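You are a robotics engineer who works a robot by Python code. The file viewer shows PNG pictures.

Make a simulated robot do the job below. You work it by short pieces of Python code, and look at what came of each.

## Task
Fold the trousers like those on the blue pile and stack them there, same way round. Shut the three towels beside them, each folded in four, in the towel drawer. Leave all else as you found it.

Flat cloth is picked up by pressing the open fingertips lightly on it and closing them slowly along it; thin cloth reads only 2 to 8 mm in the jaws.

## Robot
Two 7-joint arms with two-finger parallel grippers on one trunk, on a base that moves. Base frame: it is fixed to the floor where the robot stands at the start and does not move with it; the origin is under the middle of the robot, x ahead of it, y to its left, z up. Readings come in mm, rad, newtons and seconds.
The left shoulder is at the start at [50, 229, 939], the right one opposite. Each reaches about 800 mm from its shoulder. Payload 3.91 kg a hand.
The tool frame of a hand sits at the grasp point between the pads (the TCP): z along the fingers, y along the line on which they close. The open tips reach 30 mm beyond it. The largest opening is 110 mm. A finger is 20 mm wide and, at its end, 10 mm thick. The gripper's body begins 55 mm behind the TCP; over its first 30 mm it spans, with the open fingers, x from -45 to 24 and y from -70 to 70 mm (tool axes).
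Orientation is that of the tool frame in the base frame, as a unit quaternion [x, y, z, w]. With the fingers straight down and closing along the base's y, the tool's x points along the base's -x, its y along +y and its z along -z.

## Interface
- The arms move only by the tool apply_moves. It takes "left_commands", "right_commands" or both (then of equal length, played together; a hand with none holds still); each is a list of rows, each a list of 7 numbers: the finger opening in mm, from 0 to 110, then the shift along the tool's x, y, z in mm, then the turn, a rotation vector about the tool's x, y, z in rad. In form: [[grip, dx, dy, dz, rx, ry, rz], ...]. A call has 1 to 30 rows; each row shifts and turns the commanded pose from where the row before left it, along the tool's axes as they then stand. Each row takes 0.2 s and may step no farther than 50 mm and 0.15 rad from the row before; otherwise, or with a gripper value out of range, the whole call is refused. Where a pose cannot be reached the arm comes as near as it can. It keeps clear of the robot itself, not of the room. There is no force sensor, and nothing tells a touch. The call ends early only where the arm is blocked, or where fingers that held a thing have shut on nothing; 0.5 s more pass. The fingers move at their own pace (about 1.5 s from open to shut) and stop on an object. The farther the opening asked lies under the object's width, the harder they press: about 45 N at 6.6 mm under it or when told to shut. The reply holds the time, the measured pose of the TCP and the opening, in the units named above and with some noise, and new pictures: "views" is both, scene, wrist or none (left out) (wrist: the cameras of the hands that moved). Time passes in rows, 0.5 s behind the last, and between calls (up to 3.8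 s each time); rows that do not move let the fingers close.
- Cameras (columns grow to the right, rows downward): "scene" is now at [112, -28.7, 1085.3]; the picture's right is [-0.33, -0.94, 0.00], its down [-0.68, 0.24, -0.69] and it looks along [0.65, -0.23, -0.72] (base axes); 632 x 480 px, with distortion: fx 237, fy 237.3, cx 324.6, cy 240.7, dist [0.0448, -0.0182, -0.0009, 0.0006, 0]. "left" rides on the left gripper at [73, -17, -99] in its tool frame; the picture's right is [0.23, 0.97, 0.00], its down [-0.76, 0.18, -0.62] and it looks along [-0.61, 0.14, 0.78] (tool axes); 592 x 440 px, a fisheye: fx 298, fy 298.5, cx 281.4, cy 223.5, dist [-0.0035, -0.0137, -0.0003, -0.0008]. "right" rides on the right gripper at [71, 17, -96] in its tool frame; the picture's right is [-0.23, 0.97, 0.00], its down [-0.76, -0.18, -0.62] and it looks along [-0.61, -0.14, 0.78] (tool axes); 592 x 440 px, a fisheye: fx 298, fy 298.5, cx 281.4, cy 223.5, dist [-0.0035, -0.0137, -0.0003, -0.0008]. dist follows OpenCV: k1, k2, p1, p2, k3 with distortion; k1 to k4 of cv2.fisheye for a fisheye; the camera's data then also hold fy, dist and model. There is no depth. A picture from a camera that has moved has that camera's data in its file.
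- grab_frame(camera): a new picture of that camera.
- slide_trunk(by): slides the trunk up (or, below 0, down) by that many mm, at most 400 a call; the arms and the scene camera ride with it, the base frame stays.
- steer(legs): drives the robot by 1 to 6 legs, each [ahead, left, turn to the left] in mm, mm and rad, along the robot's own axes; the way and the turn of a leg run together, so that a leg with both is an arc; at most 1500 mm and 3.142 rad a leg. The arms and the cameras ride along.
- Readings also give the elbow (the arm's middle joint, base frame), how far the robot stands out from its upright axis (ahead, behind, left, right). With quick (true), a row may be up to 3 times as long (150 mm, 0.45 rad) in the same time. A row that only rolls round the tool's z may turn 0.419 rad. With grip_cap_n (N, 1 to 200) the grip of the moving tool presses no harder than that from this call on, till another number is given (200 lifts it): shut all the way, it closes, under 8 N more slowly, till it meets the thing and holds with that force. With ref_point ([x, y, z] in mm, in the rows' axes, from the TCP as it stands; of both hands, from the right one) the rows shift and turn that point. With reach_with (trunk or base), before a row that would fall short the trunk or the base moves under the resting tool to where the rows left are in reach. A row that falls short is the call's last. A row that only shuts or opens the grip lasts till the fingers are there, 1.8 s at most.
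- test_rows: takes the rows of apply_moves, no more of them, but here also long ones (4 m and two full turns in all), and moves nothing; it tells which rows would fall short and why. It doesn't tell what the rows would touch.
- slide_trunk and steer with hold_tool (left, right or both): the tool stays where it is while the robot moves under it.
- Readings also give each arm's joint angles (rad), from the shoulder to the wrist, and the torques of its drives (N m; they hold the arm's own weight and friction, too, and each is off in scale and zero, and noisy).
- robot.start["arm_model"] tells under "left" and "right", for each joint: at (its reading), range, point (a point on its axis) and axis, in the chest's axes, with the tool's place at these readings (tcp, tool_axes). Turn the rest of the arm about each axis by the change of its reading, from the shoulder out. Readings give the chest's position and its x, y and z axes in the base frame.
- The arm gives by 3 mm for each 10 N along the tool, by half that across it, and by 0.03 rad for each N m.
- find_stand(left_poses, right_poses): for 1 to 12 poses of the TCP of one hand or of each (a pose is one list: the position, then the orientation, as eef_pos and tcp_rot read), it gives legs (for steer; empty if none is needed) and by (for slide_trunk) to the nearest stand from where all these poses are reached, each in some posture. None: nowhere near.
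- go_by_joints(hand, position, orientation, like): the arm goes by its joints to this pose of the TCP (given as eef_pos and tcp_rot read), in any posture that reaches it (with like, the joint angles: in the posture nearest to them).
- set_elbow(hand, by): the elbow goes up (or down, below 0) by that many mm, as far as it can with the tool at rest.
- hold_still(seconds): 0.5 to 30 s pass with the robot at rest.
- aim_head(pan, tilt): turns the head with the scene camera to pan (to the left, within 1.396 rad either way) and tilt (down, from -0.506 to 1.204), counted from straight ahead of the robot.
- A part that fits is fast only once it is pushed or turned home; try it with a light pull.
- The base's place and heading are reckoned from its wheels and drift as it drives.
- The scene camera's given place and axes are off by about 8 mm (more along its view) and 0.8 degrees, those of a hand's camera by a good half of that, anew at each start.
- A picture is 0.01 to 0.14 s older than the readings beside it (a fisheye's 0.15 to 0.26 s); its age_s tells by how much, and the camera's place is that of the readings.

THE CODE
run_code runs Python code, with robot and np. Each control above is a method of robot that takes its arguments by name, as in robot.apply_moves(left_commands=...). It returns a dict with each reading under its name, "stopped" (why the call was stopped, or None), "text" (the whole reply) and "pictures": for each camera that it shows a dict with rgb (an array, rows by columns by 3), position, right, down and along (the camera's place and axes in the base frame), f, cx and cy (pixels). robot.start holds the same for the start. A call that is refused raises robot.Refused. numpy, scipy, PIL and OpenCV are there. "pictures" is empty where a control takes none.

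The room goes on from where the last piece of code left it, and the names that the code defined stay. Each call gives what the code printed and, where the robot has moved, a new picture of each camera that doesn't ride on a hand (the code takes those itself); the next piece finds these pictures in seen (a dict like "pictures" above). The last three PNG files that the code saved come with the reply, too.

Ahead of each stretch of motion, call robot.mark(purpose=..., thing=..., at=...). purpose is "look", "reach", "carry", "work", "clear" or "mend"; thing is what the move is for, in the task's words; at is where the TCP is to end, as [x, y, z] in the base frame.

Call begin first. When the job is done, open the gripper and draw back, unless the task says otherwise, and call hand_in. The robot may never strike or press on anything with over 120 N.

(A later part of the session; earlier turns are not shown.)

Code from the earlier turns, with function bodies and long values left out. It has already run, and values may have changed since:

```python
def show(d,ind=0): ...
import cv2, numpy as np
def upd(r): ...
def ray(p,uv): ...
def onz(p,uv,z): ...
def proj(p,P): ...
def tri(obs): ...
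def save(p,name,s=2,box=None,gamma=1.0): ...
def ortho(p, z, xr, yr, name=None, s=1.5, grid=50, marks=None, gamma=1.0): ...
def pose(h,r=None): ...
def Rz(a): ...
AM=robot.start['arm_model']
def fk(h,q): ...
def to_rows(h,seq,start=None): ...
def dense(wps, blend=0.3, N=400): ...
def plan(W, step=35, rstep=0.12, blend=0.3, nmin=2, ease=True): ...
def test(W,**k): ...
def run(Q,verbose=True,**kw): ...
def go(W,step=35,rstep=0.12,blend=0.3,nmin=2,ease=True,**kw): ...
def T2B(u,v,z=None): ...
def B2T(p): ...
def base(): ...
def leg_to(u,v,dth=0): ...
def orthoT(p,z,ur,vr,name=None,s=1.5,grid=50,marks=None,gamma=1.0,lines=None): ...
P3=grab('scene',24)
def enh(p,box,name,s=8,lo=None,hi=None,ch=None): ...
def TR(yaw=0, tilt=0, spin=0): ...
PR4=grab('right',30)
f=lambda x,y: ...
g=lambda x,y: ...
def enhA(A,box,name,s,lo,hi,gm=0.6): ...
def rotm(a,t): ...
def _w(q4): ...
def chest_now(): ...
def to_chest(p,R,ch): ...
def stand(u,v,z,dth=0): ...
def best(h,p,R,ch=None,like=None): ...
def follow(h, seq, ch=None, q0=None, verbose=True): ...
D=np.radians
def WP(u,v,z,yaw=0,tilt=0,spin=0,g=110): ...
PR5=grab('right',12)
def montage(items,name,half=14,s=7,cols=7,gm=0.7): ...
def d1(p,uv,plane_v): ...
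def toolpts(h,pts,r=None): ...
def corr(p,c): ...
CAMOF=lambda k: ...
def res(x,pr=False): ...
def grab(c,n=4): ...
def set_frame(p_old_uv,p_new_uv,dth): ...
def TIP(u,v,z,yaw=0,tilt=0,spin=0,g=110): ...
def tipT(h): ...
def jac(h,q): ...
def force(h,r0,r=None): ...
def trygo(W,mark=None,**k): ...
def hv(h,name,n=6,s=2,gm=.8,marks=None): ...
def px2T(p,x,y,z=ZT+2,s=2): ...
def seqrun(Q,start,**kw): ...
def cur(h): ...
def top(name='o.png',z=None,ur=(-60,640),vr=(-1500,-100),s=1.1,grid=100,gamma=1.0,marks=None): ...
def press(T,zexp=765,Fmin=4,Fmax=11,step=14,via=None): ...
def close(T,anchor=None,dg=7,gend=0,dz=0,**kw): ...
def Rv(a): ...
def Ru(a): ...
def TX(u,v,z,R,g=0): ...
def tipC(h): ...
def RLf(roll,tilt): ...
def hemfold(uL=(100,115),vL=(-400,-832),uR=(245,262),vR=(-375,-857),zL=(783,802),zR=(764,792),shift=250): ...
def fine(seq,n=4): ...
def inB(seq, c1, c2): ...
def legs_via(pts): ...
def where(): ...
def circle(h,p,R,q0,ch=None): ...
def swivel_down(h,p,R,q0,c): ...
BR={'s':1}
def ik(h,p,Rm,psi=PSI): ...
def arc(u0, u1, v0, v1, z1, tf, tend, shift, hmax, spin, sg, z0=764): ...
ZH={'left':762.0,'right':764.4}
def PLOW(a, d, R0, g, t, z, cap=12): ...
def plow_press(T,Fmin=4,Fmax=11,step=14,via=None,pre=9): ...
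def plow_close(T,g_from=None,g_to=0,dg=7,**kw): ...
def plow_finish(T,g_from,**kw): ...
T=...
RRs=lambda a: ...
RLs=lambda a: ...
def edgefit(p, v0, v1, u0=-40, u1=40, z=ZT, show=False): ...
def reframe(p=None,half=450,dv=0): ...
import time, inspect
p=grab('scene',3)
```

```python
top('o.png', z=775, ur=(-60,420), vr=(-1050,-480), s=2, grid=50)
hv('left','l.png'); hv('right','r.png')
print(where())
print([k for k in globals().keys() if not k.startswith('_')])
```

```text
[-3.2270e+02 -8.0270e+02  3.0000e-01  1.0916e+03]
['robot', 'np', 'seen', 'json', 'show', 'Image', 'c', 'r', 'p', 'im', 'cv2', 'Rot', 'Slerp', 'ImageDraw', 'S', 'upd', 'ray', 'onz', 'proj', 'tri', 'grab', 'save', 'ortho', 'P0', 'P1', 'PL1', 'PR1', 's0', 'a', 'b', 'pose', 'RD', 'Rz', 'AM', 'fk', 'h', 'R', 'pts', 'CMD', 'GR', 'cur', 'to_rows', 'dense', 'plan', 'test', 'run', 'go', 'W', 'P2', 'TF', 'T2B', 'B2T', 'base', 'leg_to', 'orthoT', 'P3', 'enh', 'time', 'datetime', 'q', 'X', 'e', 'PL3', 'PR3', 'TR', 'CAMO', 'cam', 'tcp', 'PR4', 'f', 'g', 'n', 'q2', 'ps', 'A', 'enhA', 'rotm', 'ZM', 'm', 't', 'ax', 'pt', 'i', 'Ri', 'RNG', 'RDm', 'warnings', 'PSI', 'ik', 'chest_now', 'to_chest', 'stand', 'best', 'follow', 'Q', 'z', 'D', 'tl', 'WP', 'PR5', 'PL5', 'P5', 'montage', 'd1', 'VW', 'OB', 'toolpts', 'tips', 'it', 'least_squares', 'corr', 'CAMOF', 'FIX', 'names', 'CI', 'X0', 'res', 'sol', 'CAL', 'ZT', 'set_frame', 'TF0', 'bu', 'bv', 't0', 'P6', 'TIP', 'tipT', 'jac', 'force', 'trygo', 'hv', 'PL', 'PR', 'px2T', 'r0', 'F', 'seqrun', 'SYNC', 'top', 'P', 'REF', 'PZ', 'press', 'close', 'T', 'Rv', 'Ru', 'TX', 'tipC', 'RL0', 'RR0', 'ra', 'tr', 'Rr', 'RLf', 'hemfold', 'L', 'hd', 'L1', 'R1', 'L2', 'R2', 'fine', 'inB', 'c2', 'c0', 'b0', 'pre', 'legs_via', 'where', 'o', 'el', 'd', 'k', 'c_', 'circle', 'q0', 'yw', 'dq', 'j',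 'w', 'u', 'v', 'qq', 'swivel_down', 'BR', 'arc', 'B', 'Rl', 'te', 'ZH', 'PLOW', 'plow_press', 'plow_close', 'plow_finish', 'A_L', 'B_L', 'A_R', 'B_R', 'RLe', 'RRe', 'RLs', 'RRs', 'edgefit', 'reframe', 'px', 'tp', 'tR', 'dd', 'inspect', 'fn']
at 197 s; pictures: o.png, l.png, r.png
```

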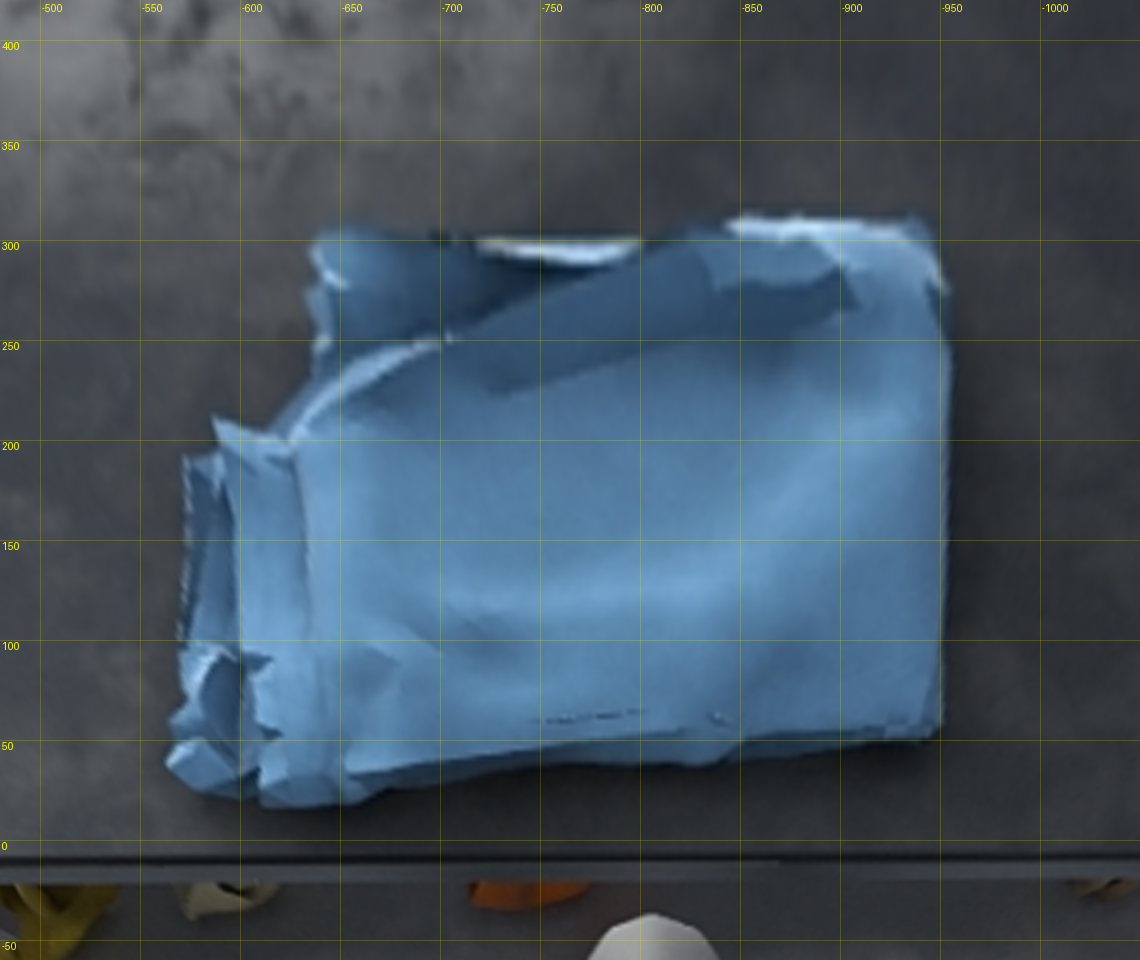

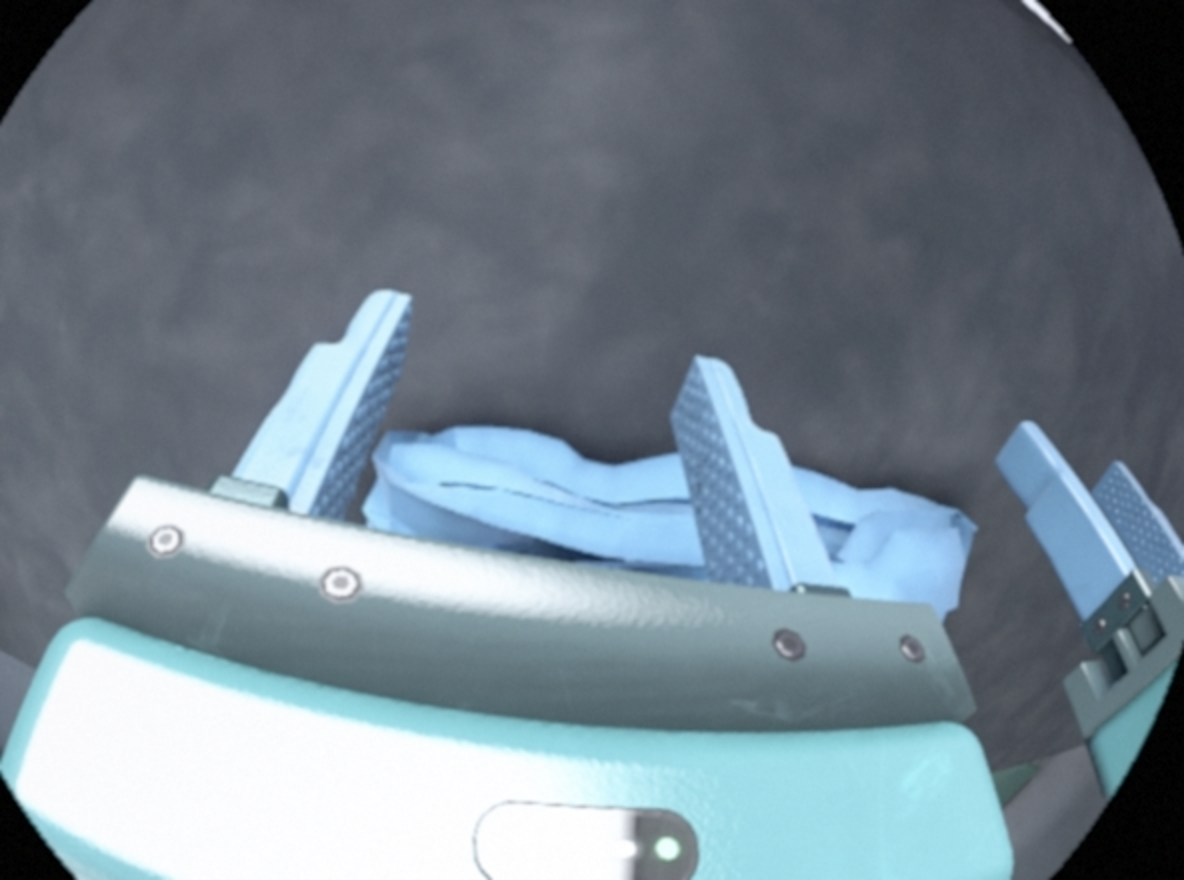

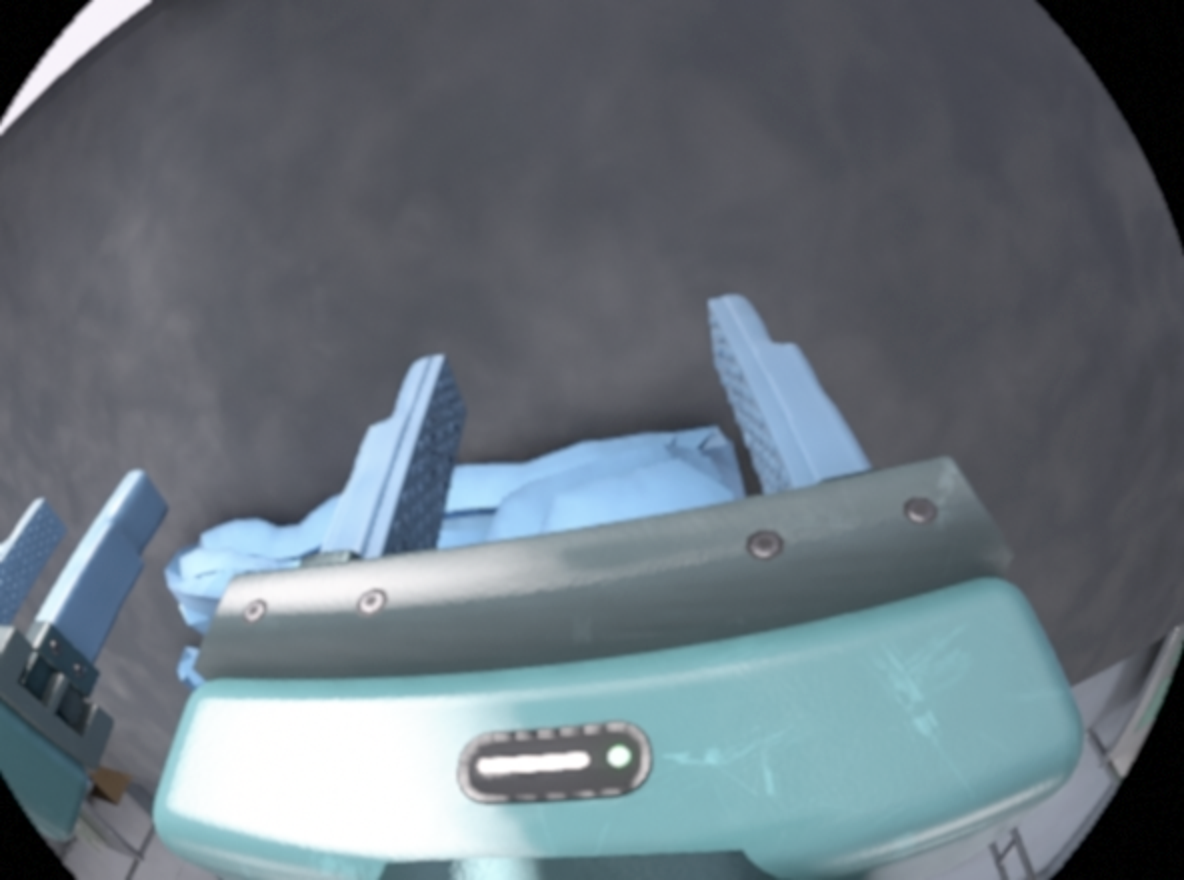

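```python
save(P3,'a.png',3,box=(250,100,632,400))
save(PR4,'b.png',2)
save(PR5,'c.png',2)
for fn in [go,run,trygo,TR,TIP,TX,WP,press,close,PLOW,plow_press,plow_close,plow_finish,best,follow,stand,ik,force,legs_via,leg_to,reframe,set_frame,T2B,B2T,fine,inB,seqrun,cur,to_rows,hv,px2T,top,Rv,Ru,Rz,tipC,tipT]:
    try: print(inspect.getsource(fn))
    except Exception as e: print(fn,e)
```

```text
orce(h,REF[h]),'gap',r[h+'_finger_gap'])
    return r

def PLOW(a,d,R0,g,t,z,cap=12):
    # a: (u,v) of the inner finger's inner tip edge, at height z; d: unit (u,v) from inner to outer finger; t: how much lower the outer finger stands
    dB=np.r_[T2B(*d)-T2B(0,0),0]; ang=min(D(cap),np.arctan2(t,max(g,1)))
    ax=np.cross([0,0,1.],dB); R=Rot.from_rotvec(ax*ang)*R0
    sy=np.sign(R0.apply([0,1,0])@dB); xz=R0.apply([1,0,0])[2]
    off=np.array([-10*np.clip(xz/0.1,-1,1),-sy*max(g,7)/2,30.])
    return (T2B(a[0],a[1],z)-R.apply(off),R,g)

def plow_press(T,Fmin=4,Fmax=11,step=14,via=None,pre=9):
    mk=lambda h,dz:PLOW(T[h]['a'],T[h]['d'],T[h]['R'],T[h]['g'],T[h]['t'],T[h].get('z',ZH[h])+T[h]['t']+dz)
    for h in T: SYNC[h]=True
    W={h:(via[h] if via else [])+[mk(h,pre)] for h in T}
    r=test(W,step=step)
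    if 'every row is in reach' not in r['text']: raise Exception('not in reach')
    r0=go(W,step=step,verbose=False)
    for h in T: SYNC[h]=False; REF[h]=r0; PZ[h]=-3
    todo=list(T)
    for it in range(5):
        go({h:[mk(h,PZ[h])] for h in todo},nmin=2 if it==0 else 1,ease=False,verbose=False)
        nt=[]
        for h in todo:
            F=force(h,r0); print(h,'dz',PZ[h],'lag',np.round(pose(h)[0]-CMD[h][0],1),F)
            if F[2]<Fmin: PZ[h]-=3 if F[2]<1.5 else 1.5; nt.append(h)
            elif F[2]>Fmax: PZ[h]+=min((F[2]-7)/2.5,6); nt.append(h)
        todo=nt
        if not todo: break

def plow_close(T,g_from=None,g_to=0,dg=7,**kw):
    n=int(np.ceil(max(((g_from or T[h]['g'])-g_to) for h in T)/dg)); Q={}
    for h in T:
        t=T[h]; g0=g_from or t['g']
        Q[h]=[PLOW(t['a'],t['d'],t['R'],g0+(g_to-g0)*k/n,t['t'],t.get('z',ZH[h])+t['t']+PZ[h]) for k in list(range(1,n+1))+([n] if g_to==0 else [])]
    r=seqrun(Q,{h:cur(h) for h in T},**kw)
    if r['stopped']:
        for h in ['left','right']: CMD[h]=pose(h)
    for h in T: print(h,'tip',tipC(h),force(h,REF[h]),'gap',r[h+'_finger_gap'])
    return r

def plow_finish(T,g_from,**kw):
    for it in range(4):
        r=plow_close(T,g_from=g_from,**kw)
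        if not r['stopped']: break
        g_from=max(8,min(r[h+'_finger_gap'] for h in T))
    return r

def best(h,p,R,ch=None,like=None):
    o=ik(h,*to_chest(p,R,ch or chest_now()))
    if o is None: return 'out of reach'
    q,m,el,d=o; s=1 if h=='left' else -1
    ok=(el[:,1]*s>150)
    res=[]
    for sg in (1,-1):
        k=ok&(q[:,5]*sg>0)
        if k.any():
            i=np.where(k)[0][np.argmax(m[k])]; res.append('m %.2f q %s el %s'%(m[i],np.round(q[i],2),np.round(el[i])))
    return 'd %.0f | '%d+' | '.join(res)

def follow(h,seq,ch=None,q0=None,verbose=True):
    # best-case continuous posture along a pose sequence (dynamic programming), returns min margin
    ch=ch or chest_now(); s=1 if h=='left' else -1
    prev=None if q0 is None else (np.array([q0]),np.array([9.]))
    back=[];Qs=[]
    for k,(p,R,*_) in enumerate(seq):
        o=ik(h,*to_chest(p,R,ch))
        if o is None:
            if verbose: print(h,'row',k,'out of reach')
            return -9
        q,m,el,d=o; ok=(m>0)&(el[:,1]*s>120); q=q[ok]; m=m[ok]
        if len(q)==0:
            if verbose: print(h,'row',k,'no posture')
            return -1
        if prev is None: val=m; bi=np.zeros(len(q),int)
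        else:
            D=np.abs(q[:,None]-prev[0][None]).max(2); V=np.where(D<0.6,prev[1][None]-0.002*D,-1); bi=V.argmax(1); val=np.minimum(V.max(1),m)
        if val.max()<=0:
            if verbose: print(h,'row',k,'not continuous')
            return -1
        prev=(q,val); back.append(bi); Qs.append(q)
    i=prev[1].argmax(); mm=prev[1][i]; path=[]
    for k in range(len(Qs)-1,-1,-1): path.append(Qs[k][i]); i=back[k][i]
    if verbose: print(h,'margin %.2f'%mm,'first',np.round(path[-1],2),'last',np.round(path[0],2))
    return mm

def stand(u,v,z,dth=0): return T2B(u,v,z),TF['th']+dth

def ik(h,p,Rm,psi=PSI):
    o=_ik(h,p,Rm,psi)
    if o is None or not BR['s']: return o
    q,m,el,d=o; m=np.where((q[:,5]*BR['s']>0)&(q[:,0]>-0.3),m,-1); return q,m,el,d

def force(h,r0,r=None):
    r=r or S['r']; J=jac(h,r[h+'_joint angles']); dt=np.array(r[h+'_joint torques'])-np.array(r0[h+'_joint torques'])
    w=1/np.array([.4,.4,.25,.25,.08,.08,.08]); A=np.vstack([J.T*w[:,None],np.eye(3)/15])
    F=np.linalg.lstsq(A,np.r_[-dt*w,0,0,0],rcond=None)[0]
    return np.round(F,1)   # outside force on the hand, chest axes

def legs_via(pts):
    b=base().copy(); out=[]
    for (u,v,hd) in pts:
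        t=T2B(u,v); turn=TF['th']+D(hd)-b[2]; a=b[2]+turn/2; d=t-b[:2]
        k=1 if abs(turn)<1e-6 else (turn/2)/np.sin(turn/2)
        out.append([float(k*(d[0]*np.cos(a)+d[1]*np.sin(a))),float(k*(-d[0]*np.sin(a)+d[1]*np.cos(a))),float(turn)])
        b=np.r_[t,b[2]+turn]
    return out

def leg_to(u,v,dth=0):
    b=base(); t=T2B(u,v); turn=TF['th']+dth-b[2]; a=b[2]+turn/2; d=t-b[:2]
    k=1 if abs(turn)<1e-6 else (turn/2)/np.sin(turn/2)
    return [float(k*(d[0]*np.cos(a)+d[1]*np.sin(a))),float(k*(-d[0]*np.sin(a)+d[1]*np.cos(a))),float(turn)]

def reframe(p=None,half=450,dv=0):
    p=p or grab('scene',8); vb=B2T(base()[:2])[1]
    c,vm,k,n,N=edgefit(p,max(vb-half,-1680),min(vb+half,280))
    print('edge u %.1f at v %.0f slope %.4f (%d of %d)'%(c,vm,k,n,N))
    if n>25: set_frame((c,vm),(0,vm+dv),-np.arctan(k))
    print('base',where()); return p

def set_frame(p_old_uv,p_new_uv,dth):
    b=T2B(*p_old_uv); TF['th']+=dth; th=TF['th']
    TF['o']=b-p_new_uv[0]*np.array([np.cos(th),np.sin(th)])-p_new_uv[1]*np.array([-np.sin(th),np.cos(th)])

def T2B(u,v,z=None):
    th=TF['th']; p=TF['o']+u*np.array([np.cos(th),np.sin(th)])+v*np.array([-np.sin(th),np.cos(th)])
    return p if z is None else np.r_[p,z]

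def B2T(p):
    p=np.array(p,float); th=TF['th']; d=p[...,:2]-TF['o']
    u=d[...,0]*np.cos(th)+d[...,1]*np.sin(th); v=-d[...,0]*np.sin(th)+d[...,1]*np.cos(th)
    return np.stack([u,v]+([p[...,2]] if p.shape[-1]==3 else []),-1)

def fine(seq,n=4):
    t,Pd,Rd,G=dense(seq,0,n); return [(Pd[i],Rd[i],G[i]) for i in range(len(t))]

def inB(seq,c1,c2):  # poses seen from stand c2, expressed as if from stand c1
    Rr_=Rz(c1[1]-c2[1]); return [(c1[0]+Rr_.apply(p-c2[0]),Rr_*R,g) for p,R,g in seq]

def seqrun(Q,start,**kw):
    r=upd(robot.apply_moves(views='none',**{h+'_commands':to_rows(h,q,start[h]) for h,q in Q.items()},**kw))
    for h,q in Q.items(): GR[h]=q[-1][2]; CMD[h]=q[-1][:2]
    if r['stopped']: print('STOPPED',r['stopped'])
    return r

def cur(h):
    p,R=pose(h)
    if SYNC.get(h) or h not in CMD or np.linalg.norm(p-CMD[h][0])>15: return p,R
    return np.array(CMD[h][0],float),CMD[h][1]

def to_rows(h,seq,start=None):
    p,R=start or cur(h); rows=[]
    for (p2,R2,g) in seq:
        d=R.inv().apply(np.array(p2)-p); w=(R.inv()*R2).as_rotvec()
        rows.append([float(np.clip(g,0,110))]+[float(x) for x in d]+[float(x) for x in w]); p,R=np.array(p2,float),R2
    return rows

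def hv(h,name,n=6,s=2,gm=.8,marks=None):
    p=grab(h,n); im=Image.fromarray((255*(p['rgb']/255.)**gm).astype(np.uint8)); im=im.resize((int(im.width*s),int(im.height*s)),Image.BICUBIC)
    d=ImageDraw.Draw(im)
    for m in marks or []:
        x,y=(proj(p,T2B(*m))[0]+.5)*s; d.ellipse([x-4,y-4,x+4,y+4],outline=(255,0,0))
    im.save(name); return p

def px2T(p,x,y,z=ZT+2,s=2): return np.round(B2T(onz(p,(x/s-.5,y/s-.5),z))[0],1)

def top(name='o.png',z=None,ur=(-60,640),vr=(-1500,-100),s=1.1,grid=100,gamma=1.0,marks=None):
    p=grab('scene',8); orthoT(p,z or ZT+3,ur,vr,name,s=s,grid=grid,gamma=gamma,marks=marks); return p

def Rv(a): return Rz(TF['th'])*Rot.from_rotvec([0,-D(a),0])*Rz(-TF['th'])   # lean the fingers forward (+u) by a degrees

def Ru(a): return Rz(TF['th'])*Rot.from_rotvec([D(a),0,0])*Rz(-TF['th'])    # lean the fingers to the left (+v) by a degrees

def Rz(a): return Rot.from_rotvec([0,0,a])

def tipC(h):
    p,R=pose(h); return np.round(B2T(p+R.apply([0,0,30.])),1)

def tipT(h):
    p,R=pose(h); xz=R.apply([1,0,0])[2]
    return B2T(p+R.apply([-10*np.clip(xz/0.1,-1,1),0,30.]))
at 197 s; pictures: a.png, b.png, c.png
```

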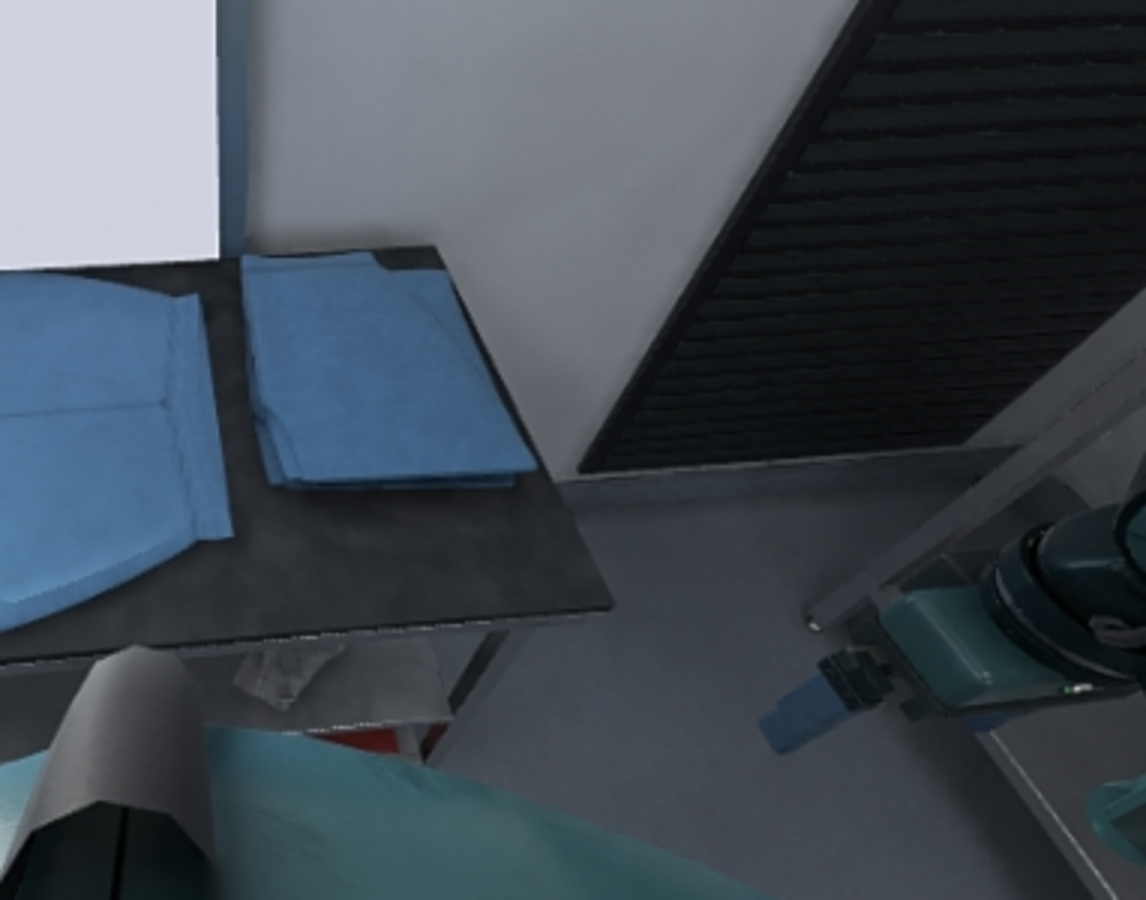

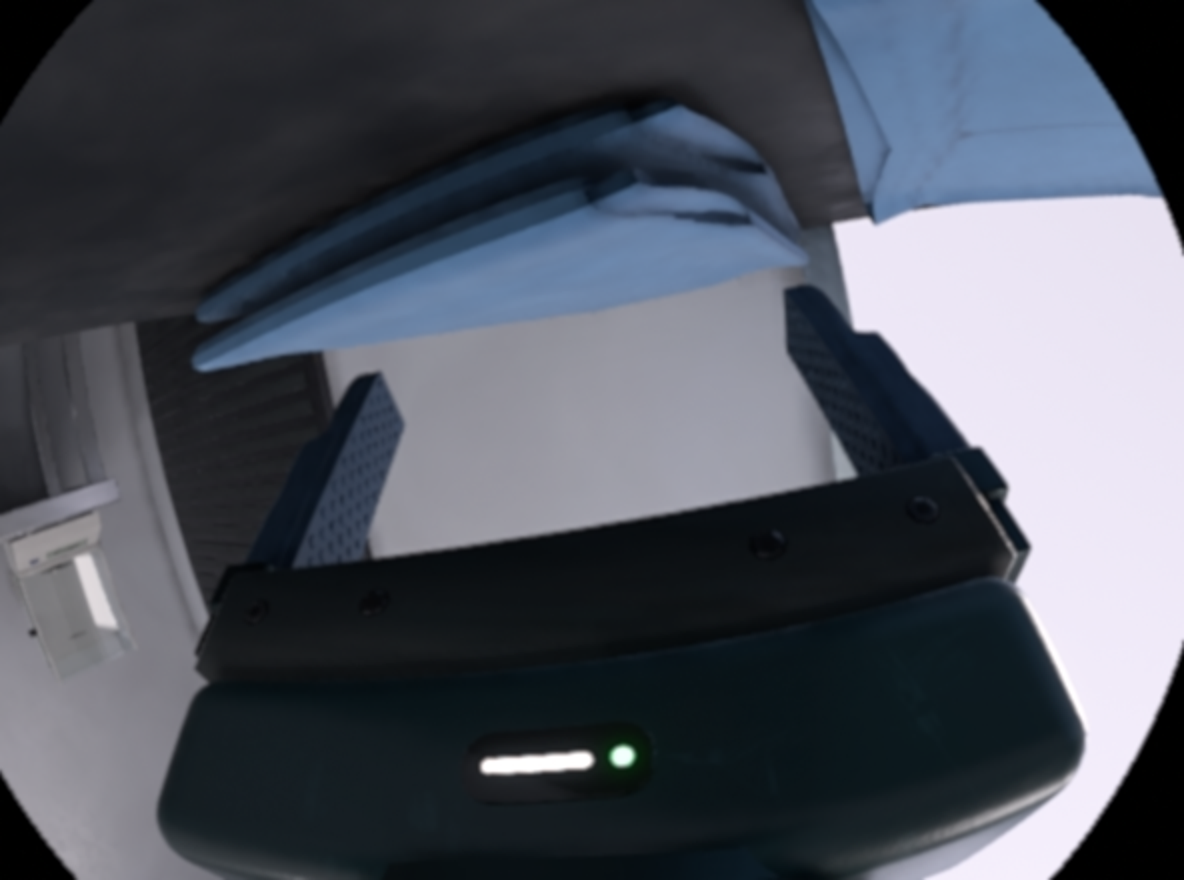

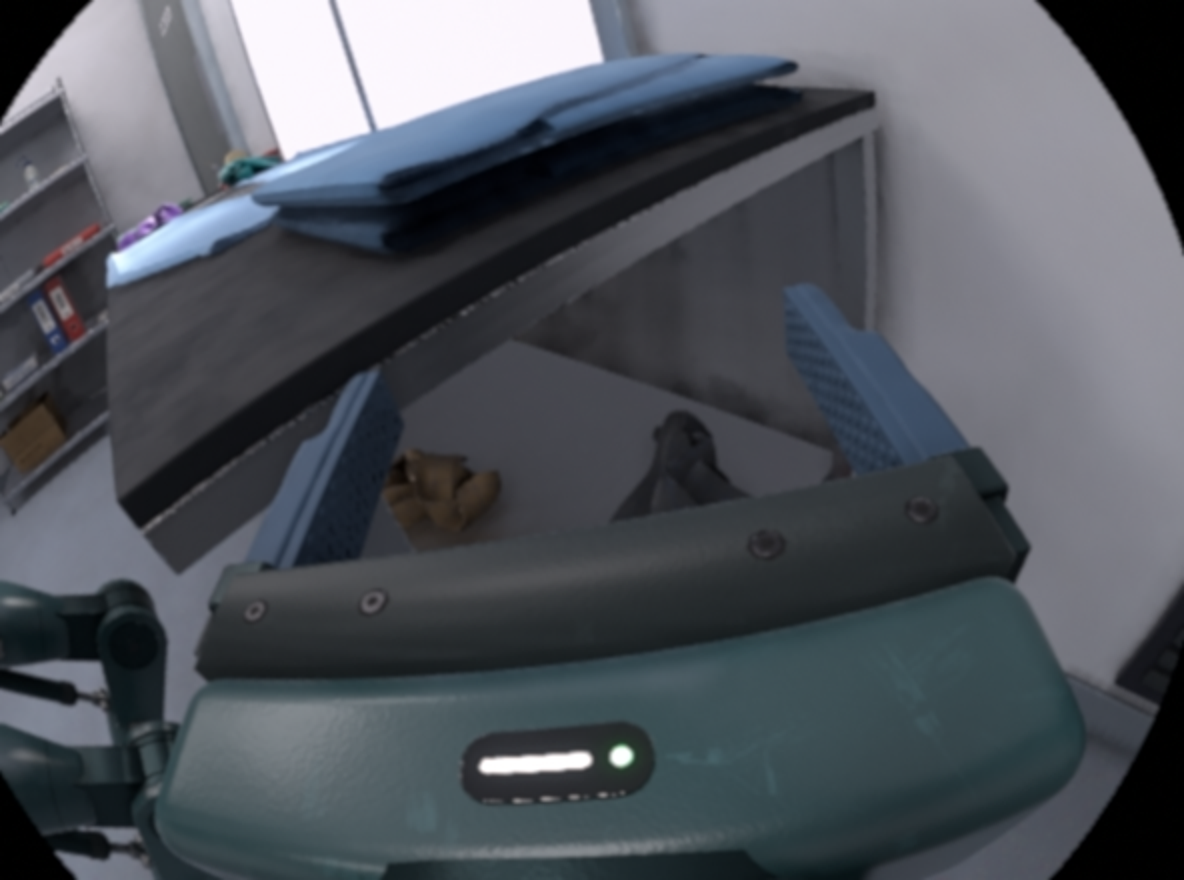

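```python
PL=grab('left',6); PR=grab('right',6); P=grab('scene',8)
print('cams',B2T(PL['position']).round(),B2T(PR['position']).round(),B2T(P['position']).round())
for z in (764,775,785):
    print(z,'L',[tuple(px2T(PL,x,y,z)[:2]) for x,y in [(385,432),(470,427),(560,440),(610,464),(670,455),(800,466),(890,490),(975,522)]])
    print(z,'R',[tuple(px2T(PR,x,y,z)[:2]) for x,y in [(170,560),(240,520),(300,520),(480,463),(560,450),(640,432),(720,428)]])
print(T)
orthoT(PL,778,(180,380),(-1000,-580),'a.png',s=2.5,grid=50,gamma=1.6)
orthoT(PR,778,(180,380),(-1000,-580),'b.png',s=2.5,grid=50,gamma=1.3)
orthoT(P,778,(180,380),(-1000,-580),'c.png',s=2.5,grid=50)
```

```text
cams [ 386. -680.  993.] [ 395. -912. 1002.] [-199. -803. 1237.]
764 L [(np.float64(276.9), np.float64(-641.9)), (np.float64(286.5), np.float64(-677.4)), (np.float64(288.5), np.float64(-715.7)), (np.float64(281.9), np.float64(-739.5)), (np.float64(291.4), np.float64(-764.5)), (np.float64(298.9), np.float64(-829.0)), (np.float64(296.5), np.float64(-888.6)), (np.float64(288.2), np.float64(-967.0))]
764 R [(np.float64(269.6), np.float64(-616.5)), (np.float64(288.0), np.float64(-690.7)), (np.float64(282.0), np.float64(-730.3)), (np.float64(294.4), np.float64(-835.3)), (np.float64(293.3), np.float64(-872.2)), (np.float64(294.6), np.float64(-908.1)), (np.float64(289.4), np.float64(-942.9))]
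775 L [(np.float64(282.1), np.float64(-643.7)), (np.float64(291.3), np.float64(-677.6)), (np.float64(293.1), np.float64(-714.0)), (np.float64(286.8), np.float64(-736.7)), (np.float64(296.0), np.float64(-760.4)), (np.float64(303.1), np.float64(-821.9)), (np.float64(300.8), np.float64(-878.6)), (np.float64(292.9), np.float64(-953.3))]
775 R [(np.float64(275.3), np.float64(-630.1)), (np.float64(292.9), np.float64(-700.9)), (np.float64(287.2), np.float64(-738.7)), (np.float64(299.0), np.float64(-838.8)), (np.float64(298.0), np.float64(-874.0)), (np.float64(299.2), np.float64(-908.3)), (np.float64(294.2), np.float64(-941.5))]
785 L [(np.float64(286.8), np.float64(-645.4)), (np.float64(295.6), np.float64(-677.7)), (np.float64(297.4), np.float64(-712.4)), (np.float64(291.4), np.float64(-734.1)), (np.float64(300.1), np.float64(-756.7)), (np.float64(306.9), np.float64(-815.4)), (np.float64(304.7), np.float64(-869.5)), (np.float64(297.2), np.float64(-940.8))]
785 R [(np.float64(280.6), np.float64(-642.5)), (np.float64(297.4), np.float64(-710.2)), (np.float64(291.9), np.float64(-746.3)), (np.float64(303.2), np.float64(-842.0)), (np.float64(302.3), np.float64(-875.7)), (np.float64(303.4), np.float64(-908.4)), (np.float64(298.6), np.float64(-940.2))]
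{'left': {'a': (38, -1273), 'd': (0, -1), 'R': Rotation.from_matrix(array([[ 8.74913945e-01, -1.34590311e-01,  4.65199997e-01],
                            [-1.18836191e-01, -9.90901331e-01, -6.31863236e-02],
                            [ 4.69471563e-01, -4.85722573e-17, -8.82947593e-01]])), 'g': 74, 't': 4.5}, 'right': {'a': (138, -1286), 'd': (0, -1), 'R': Rotation.from_matrix(array([[ 9.87130652e-01, -1.34590311e-01,  8.63627415e-02],
                            [-1.34078154e-01, -9.90901331e-01, -1.17303185e-02],
                            [ 8.71557427e-02,  9.54097912e-18, -9.96194698e-01]])), 'g': 58, 't': 4.5}}
at 197 s; pictures: a.png, b.png, c.png
```

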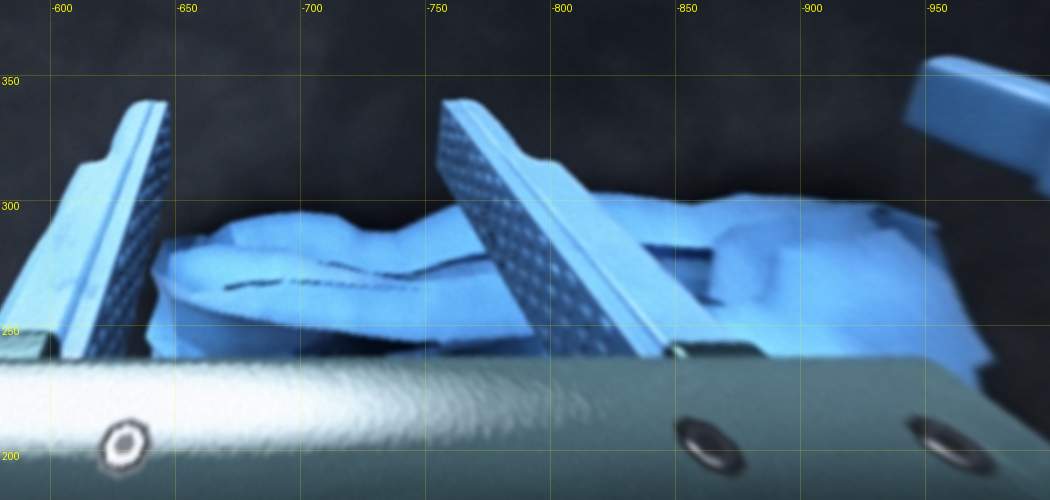

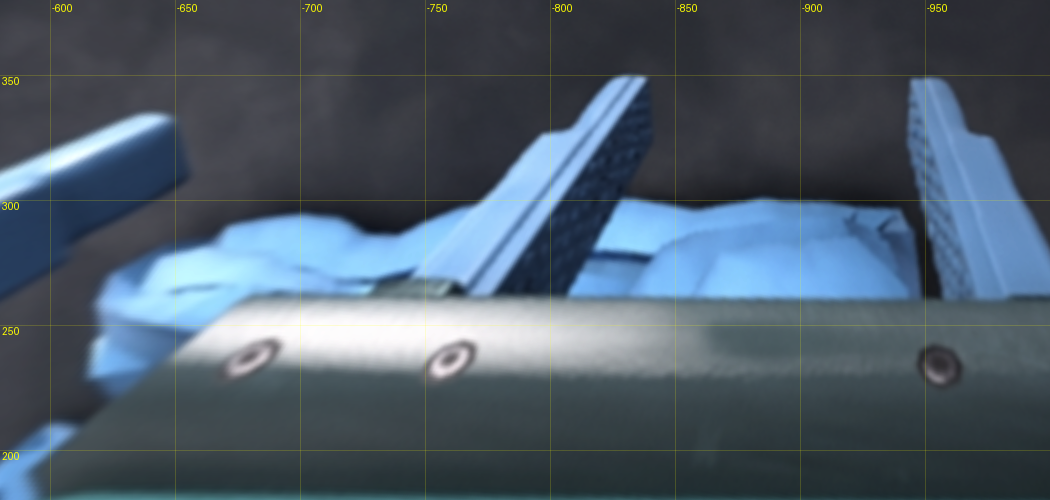

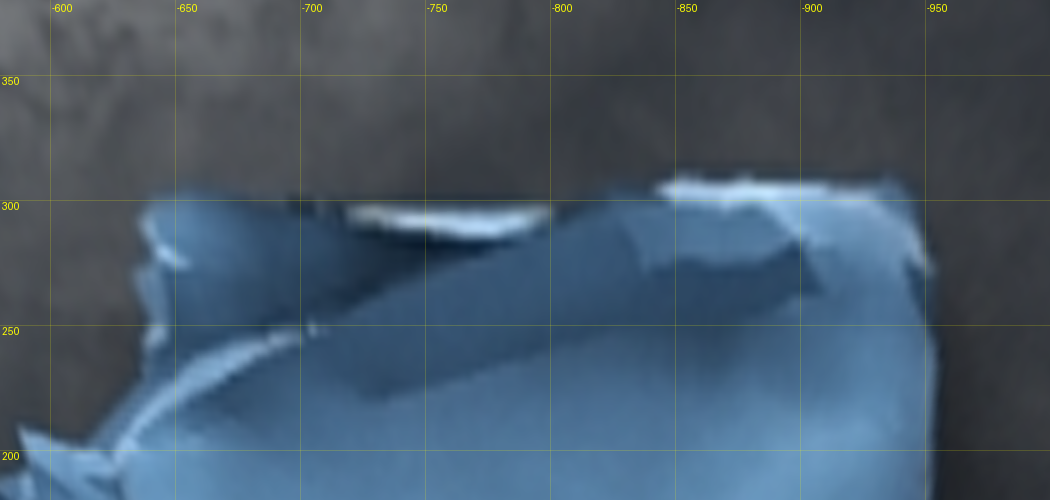

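```python
BR['s']=1
def dvec(a): return (np.cos(D(a)),np.sin(D(a)))
def pinchT(aL=(208,-702),aR=(232,-870),yL=10,yR=-8,gL=92,gR=76,t=13):
    return {'left':dict(a=aL,d=dvec(yL),R=TR(0,0,D(-90+yL)),g=gL,t=t),'right':dict(a=aR,d=dvec(yR),R=TR(0,0,D(-90+yR)),g=gR,t=t)}
T=pinchT()
def plowseq(h,T,cap=20):
    t=T[h]; return [PLOW(t['a'],t['d'],t['R'],g,t['t'],ZH[h]+t['t'],cap) for g in np.linspace(t['g'],18,8)]
for st in [(-322.8,-802.7,1092,0.3),(-322.8,-802.7,1030,0.3),(-310,-797,1092,2),(-310,-797,1040,2)]:
    ch=stand(st[0],st[1],st[2],D(st[3])); print(st)
    for h in T:
        s=plowseq(h,T); follow(h,s,ch); print('   ',[best(h,*s[k][:2],ch)[:6] for k in (0,5,7)])
# laying on the pile
def pk(u,v): return (145+(v+953),-1536-(u-168))
print(pk(*T['left']['a']),pk(*T['right']['a']))
def layseq(h,lean0=0,lean1=10,fw=0):
    uf,vf=pk(*T[h]['a']); out=[]
    for s in np.linspace(0,1,7):
        R=Rv(fw)*Ru(lean0+(lean1-lean0)*s)*TR(0,0,D(-180))
        out.append(TX(uf,vf-10+230*(1-s),820+215*(1-s),R,0))
    return out
res=[]
for hd in (-15,-22,-30):
  for vb in (-1420,-1480,-1540,-1600):
    for z in (1080,1150,1220):
      for fw in (0,10):
        ch=stand(-310,vb,z,D(hd))
        m=[follow(h,layseq(h,-10,10,fw),ch,verbose=False) for h in T]
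        res.append((min(m),hd,vb,z,fw,np.round(m,2)))
for r_ in sorted(res,key=lambda x:-x[0])[:14]: print(r_)
```

```text
(-322.8, -802.7, 1092, 0.3)
left margin 0.48 first [ 1.48  0.17 -1.82  0.79 -1.34  1.42  2.33] last [ 1.52  0.11 -2.03  0.7  -1.01  1.51  2.24]
    ['d 579 ', 'd 591 ', 'd 587 ']
right row 4 out of reach
    ['d 606 ', 'out of', 'out of']
(-322.8, -802.7, 1030, 0.3)
left margin 0.44 first [ 1.66  0.18 -1.97  0.86 -1.15  1.44  2.35] last [ 1.68  0.13 -2.12  0.79 -0.87  1.55  2.27]
    ['d 571 ', 'd 582 ', 'd 578 ']
right row 5 out of reach
    ['d 598 ', 'out of', 'd 607 ']
(-310, -797, 1092, 2)
left margin 0.47 first [ 1.45  0.15 -1.75  0.83 -1.42  1.44  2.37] last [ 1.51  0.1  -1.95  0.75 -1.09  1.52  2.29]
    ['d 574 ', 'd 587 ', 'd 583 ']
right margin 0.41 first [ 1.45  0.13 -1.76  0.72 -1.38  1.47 -0.83] last [ 1.52  0.05 -2.06  0.59 -0.97  1.54 -0.94]
    ['d 585 ', 'd 603 ', 'd 595 ']
(-310, -797, 1040, 2)
left margin 0.47 first [ 1.63  0.16 -1.94  0.9  -1.18  1.43  2.38] last [ 1.67  0.11 -2.09  0.83 -0.9   1.53  2.3 ]
    ['d 567 ', 'd 579 ', 'd 575 ']
right margin 0.41 first [ 1.63  0.14 -1.96  0.79 -1.14  1.47 -0.82] last [ 1.64  0.08 -2.11  0.69 -0.88  1.57 -0.9 ]
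    ['d 578 ', 'd 595 ', 'd 588 ']
(396, -1576) (228, -1600)
(-9, -15, -1420, 1080, 0, array([-9, -9]))
(-9, -15, -1420, 1080, 10, array([-9, -9]))
(-9, -15, -1420, 1150, 0, array([-9, -9]))
(-9, -15, -1420, 1150, 10, array([-9, -1]))
(-9, -15, -1420, 1220, 0, array([-9, -9]))
(-9, -15, -1420, 1220, 10, array([-9, -1]))
(-9, -15, -1480, 1080, 0, array([-9, -9]))
(-9, -15, -1480, 1080, 10, array([-9, -9]))
(-9, -15, -1480, 1150, 0, array([-9, -9]))
(-9, -15, -1480, 1150, 10, array([-9, -9]))
(-9, -15, -1480, 1220, 0, array([-9, -9]))
(-9, -15, -1480, 1220, 10, array([-9, -9]))
(-9, -15, -1540, 1080, 0, array([-9, -9]))
(-9, -15, -1540, 1080, 10, array([-9, -9]))
at 197 s; pictures: none, as the robot has not moved
```

```python
def wd(h,p,R,ch):
    pc,Rc=to_chest(p,R,ch); w=np.array(pc)-190*(np.array(Rc)[:,2] if not hasattr(Rc,'as_matrix') else Rc.as_matrix()[:,2]); return w
print(AM['left'].keys() if isinstance(AM['left'],dict) else AM['left'])
res=[]
for hd in (-12,-20,-28):
  for vb in (-1480,-1540,-1600):
    for z in (1120,1180):
      for fw in (10,20):
        ch=stand(-310,vb,z,D(hd))
        m=[follow(h,layseq(h,0,5,fw),ch,verbose=False) for h in T]
        res.append((min(m),hd,vb,z,fw,np.round(m,2)))
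for r_ in sorted(res,key=lambda x:-x[0])[:14]: print(r_)
ch=stand(-310,-1540,1150,D(-20))
for h in T:
    for s in layseq(h,0,5,15): print(h,best(h,*s[:2],ch))
```

```text
dict_keys(['at', 'range', 'point', 'axis', 'slides', 'tcp', 'tool_axes'])
(-1, -20, -1480, 1120, 20, array([ 0.36, -1.  ]))
(-9, -12, -1480, 1120, 10, array([-9, -9]))
(-9, -12, -1480, 1120, 20, array([-9, -1]))
(-9, -12, -1480, 1180, 10, array([-9, -1]))
(-9, -12, -1480, 1180, 20, array([-9, -1]))
(-9, -12, -1540, 1120, 10, array([-9, -9]))
(-9, -12, -1540, 1120, 20, array([ 0.26, -9.  ]))
(-9, -12, -1540, 1180, 10, array([-9, -9]))
(-9, -12, -1540, 1180, 20, array([-9, -1]))
(-9, -12, -1600, 1120, 10, array([-9, -9]))
(-9, -12, -1600, 1120, 20, array([ 0.58, -9.  ]))
(-9, -12, -1600, 1180, 10, array([-9, -9]))
(-9, -12, -1600, 1180, 20, array([ 0.5, -9. ]))
(-9, -20, -1480, 1120, 10, array([-9, -9]))
left d 533 | m 0.60 q [ 1.98  0.86 -1.97  1.16 -1.45  1.39  0.61] el [252. 451.  80.] | m -1.00 q [ 2.32  0.15  2.79  1.16 -2.95 -0.91  3.06] el [286. 283. 195.]
left d 530 | m 0.64 q [ 1.89  0.79 -1.93  1.17 -1.5   1.35  0.71] el [272. 437.  65.] | m -1.00 q [ 2.26  0.12  2.88  1.17 -3.03 -0.83 -3.09] el [299. 272. 181.]
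left d 533 | m 0.67 q [ 1.76  0.72 -1.84  1.15 -1.59  1.34  0.79] el [293. 418.  42.] | m -1.00 q [ 2.19  0.09  2.97  1.15 -3.13 -0.78 -2.96] el [313. 260. 162.]
left d 542 | m 0.71 q [ 1.68  0.61 -1.82  1.09 -1.63  1.3   0.86] el [314. 392.  24.] | m -1.00 q [ 2.09  0.05  3.05  1.09  3.06 -0.76 -2.81] el [329. 247. 136.]
left d 556 | m 0.74 q [ 1.6   0.49 -1.82  0.99 -1.66  1.27  0.9 ] el [333. 358.   4.] | m -1.00 q [ 1.97  0.01  3.12  0.99  2.95 -0.76 -2.68] el [343. 233. 103.]
left d 575 | m 0.75 q [ 1.5   0.35 -1.76  0.83 -1.72  1.25  0.9 ] el [347. 316. -24.] | m -1.00 q [ 1.83 -0.04 -3.1   0.83  2.86 -0.81 -2.57] el [354. 217.  61.]
left d 598 | m 0.56 q [ 1.37  0.15 -1.55  0.55 -1.92  1.27  0.82] el [353. 257. -63.] | m -1.00 q [ 1.64 -0.09 -3.04  0.55  2.79 -0.92 -2.5 ] el [359. 199.   1.]
right out of reach
right out of reach
right d 599 | 
right d 578 | 
right d 562 | 
right d 551 | m 0.22 q [ 1.37 -0.18 -1.56  1.03 -1.92  1.29  0.88] el [ 345. -154.  -60.] | m -1.00 q [ 1.5  -0.19 -1.76  1.03  1.44 -1.16 -2.23] el [ 349. -150.  -26.]
right d 545 | m 0.32 q [ 1.31 -0.08 -1.58  1.07 -1.95  1.22  0.83] el [ 347. -185.  -80.] | m -1.00 q [ 1.68 -0.2  -2.21  1.07  1.87 -0.82 -2.29] el [ 350. -151.   20.]
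at 197 s; pictures: none, as the robot has not moved
```

```python
def layseq(h,lean0=0,lean1=10,fw0=0,fw1=0,n=6):
    uf,vf=pk(*T[h]['a']); out=[]
    for s in np.linspace(0,1,n):
        R=Rv(fw0+(fw1-fw0)*s)*Ru(lean0+(lean1-lean0)*s)*TR(0,0,D(-180))
        out.append(TX(uf,vf-10+205*(1-s),820+195*(1-s),R,0))
    return out
t0=time.time(); res=[]
for hd in (-20,-26,-32,-38):
  for vb in (-1340,-1380,-1420,-1460):
    for z in (1090,1150):
        ch=stand(-310,vb,z,D(hd))
        mL=max((follow('left',layseq('left',0,l1,fw,fw),ch,verbose=False),-fw,l1) for fw in (12,22) for l1 in (0,))
        mR=max((follow('right',layseq('right',l0,0,fw,fw),ch,verbose=False),-fw,l0) for fw in (12,22) for l0 in (0,15))
        res.append((round(min(mL[0],mR[0]),2),hd,vb,z,np.round(mL,2),np.round(mR,2)))
for r_ in sorted(res,key=lambda x:-x[0])[:12]: print(r_)
print(time.time()-t0)
```

```text
(np.float64(0.15), -20, -1460, 1150, array([  0.35, -22.  ,   0.  ]), array([  0.15, -22.  ,  15.  ]))
(np.float64(0.13), -20, -1460, 1090, array([  0.44, -22.  ,   0.  ]), array([  0.13, -22.  ,  15.  ]))
(np.float64(0.12), -26, -1420, 1150, array([  0.42, -22.  ,   0.  ]), array([  0.12, -22.  ,  15.  ]))
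(-1, -26, -1420, 1090, array([  0.51, -22.  ,   0.  ]), array([ -1, -12,  15]))
(-1, -26, -1460, 1090, array([  0.6, -22. ,   0. ]), array([ -1, -12,  15]))
(-1, -26, -1460, 1150, array([  0.64, -22.  ,   0.  ]), array([ -1, -12,  15]))
(-1, -32, -1380, 1090, array([  0.56, -22.  ,   0.  ]), array([ -1, -12,  15]))
(-1, -32, -1380, 1150, array([  0.48, -22.  ,   0.  ]), array([ -1, -12,  15]))
(-1, -32, -1420, 1090, array([  0.55, -22.  ,   0.  ]), array([ -1, -22,  15]))
(-1, -32, -1420, 1150, array([  0.63, -22.  ,   0.  ]), array([ -1, -12,  15]))
(-1, -32, -1460, 1090, array([  0.55, -22.  ,   0.  ]), array([ -1, -22,  15]))
(-1, -32, -1460, 1150, array([  0.61, -22.  ,   0.  ]), array([ -1, -22,  15]))
0.6223428249359131
at 197 s; pictures: none, as the robot has not moved
```

```python
for part,sl,vbs in (('first',slice(0,4),(-1260,-1300,-1340,-1380,-1420)),('second',slice(3,7),(-1420,-1460,-1500,-1540))):
  res=[]
  for hd in (-14,-20,-26,-32):
    for vb in vbs:
      for z in (1100,1160):
        ch=stand(-310,vb,z,D(hd))
        m=[follow(h,layseq(h,0,4,fw,fw,7)[sl],ch,verbose=False) for h,fw in (('left',15),('right',12))]
        res.append((round(min(m),2),hd,vb,z,np.round(m,2)))
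  print(part)
  for r_ in sorted(res,key=lambda x:-x[0])[:8]: print(r_)
```

```text
first
(np.float64(0.12), -20, -1380, 1160, array([0.37, 0.12]))
(-1, -20, -1380, 1100, array([ 0.37, -1.  ]))
(-1, -20, -1420, 1100, array([ 0.58, -1.  ]))
(-1, -20, -1420, 1160, array([ 0.6, -1. ]))
(-1, -26, -1340, 1100, array([ 0.47, -1.  ]))
(-1, -26, -1340, 1160, array([ 0.47, -1.  ]))
(-1, -26, -1380, 1100, array([ 0.56, -1.  ]))
(-1, -26, -1380, 1160, array([ 0.63, -1.  ]))
second
(-1, -20, -1500, 1100, array([ 0.41, -1.  ]))
(-1, -20, -1540, 1100, array([ 0.62, -1.  ]))
(-1, -20, -1540, 1160, array([ 0.56, -1.  ]))
(-1, -26, -1460, 1100, array([ 0.5, -1. ]))
(-1, -26, -1500, 1100, array([ 0.64, -1.  ]))
(-1, -26, -1500, 1160, array([ 0.65, -1.  ]))
(-1, -26, -1540, 1100, array([ 0.64, -1.  ]))
(-1, -26, -1540, 1160, array([ 0.72, -1.  ]))
at 197 s; pictures: none, as the robot has not moved
```

```python
src=inspect.getsource(follow).replace('el[:,1]*s>120','el[:,1]*s>ELY[0]'); ELY=[60]; exec(src)
for part,sl,vbs in (('all',slice(0,7),(-1380,-1420,-1460,-1500)),('first',slice(0,4),(-1260,-1300,-1340,-1380,-1420)),('second',slice(3,7),(-1380,-1420,-1460,-1500,-1540))):
  res=[]
  for hd in (-10,-15,-20,-26,-32):
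    for vb in vbs:
      for z in (1100,1160):
       for fl,fr in ((15,12),(24,20)):
        ch=stand(-310,vb,z,D(hd))
        m=[follow(h,layseq(h,0,0,fw,fw,7)[sl],ch,verbose=False) for h,fw in (('left',fl),('right',fr))]
        res.append((round(min(m),2),hd,vb,z,fl,np.round(m,2)))
  print(part)
  for fl in (15,24):
    for r_ in sorted([x for x in res if x[4]==fl],key=lambda x:-x[0])[:4]: print(r_)
```

```text
all
(-9, -10, -1380, 1100, 15, array([-9.  ,  0.37]))
(-9, -10, -1380, 1160, 15, array([-9. ,  0.4]))
(-9, -10, -1420, 1100, 15, array([-9.  ,  0.25]))
(-9, -10, -1420, 1160, 15, array([-9.  ,  0.27]))
(-1, -15, -1500, 1100, 24, array([ 0.45, -1.  ]))
(-1, -15, -1500, 1160, 24, array([ 0.36, -1.  ]))
(-1, -20, -1460, 1100, 24, array([ 0.47, -1.  ]))
(-1, -20, -1460, 1160, 24, array([ 0.38, -1.  ]))
first
(np.float64(0.13), -15, -1420, 1160, 15, array([0.38, 0.13]))
(np.float64(0.12), -20, -1380, 1160, 15, array([0.43, 0.12]))
(np.float64(0.1), -15, -1420, 1100, 15, array([0.38, 0.1 ]))
(np.float64(0.09), -20, -1380, 1100, 15, array([0.43, 0.09]))
(np.float64(0.33), -10, -1420, 1160, 24, array([0.35, 0.33]))
(np.float64(0.33), -15, -1380, 1160, 24, array([0.38, 0.33]))
(np.float64(0.32), -10, -1420, 1100, 24, array([0.36, 0.32]))
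(np.float64(0.32), -20, -1340, 1160, 24, array([0.4 , 0.32]))
second
(np.float64(0.08), -15, -1540, 1100, 15, array([0.46, 0.08]))
(np.float64(0.07), -20, -1500, 1100, 15, array([0.51, 0.07]))
(np.float64(0.07), -20, -1500, 1160, 15, array([0.4 , 0.07]))
(np.float64(0.02), -26, -1460, 1100, 15, array([0.59, 0.02]))
(np.float64(0.28), -10, -1540, 1100, 24, array([0.41, 0.28]))
(np.float64(0.28), -10, -1540, 1160, 24, array([0.32, 0.28]))
(np.float64(0.28), -15, -1500, 1100, 24, array([0.45, 0.28]))
(np.float64(0.28), -15, -1500, 1160, 24, array([0.36, 0.28]))
at 197 s; pictures: none, as the robot has not moved
```

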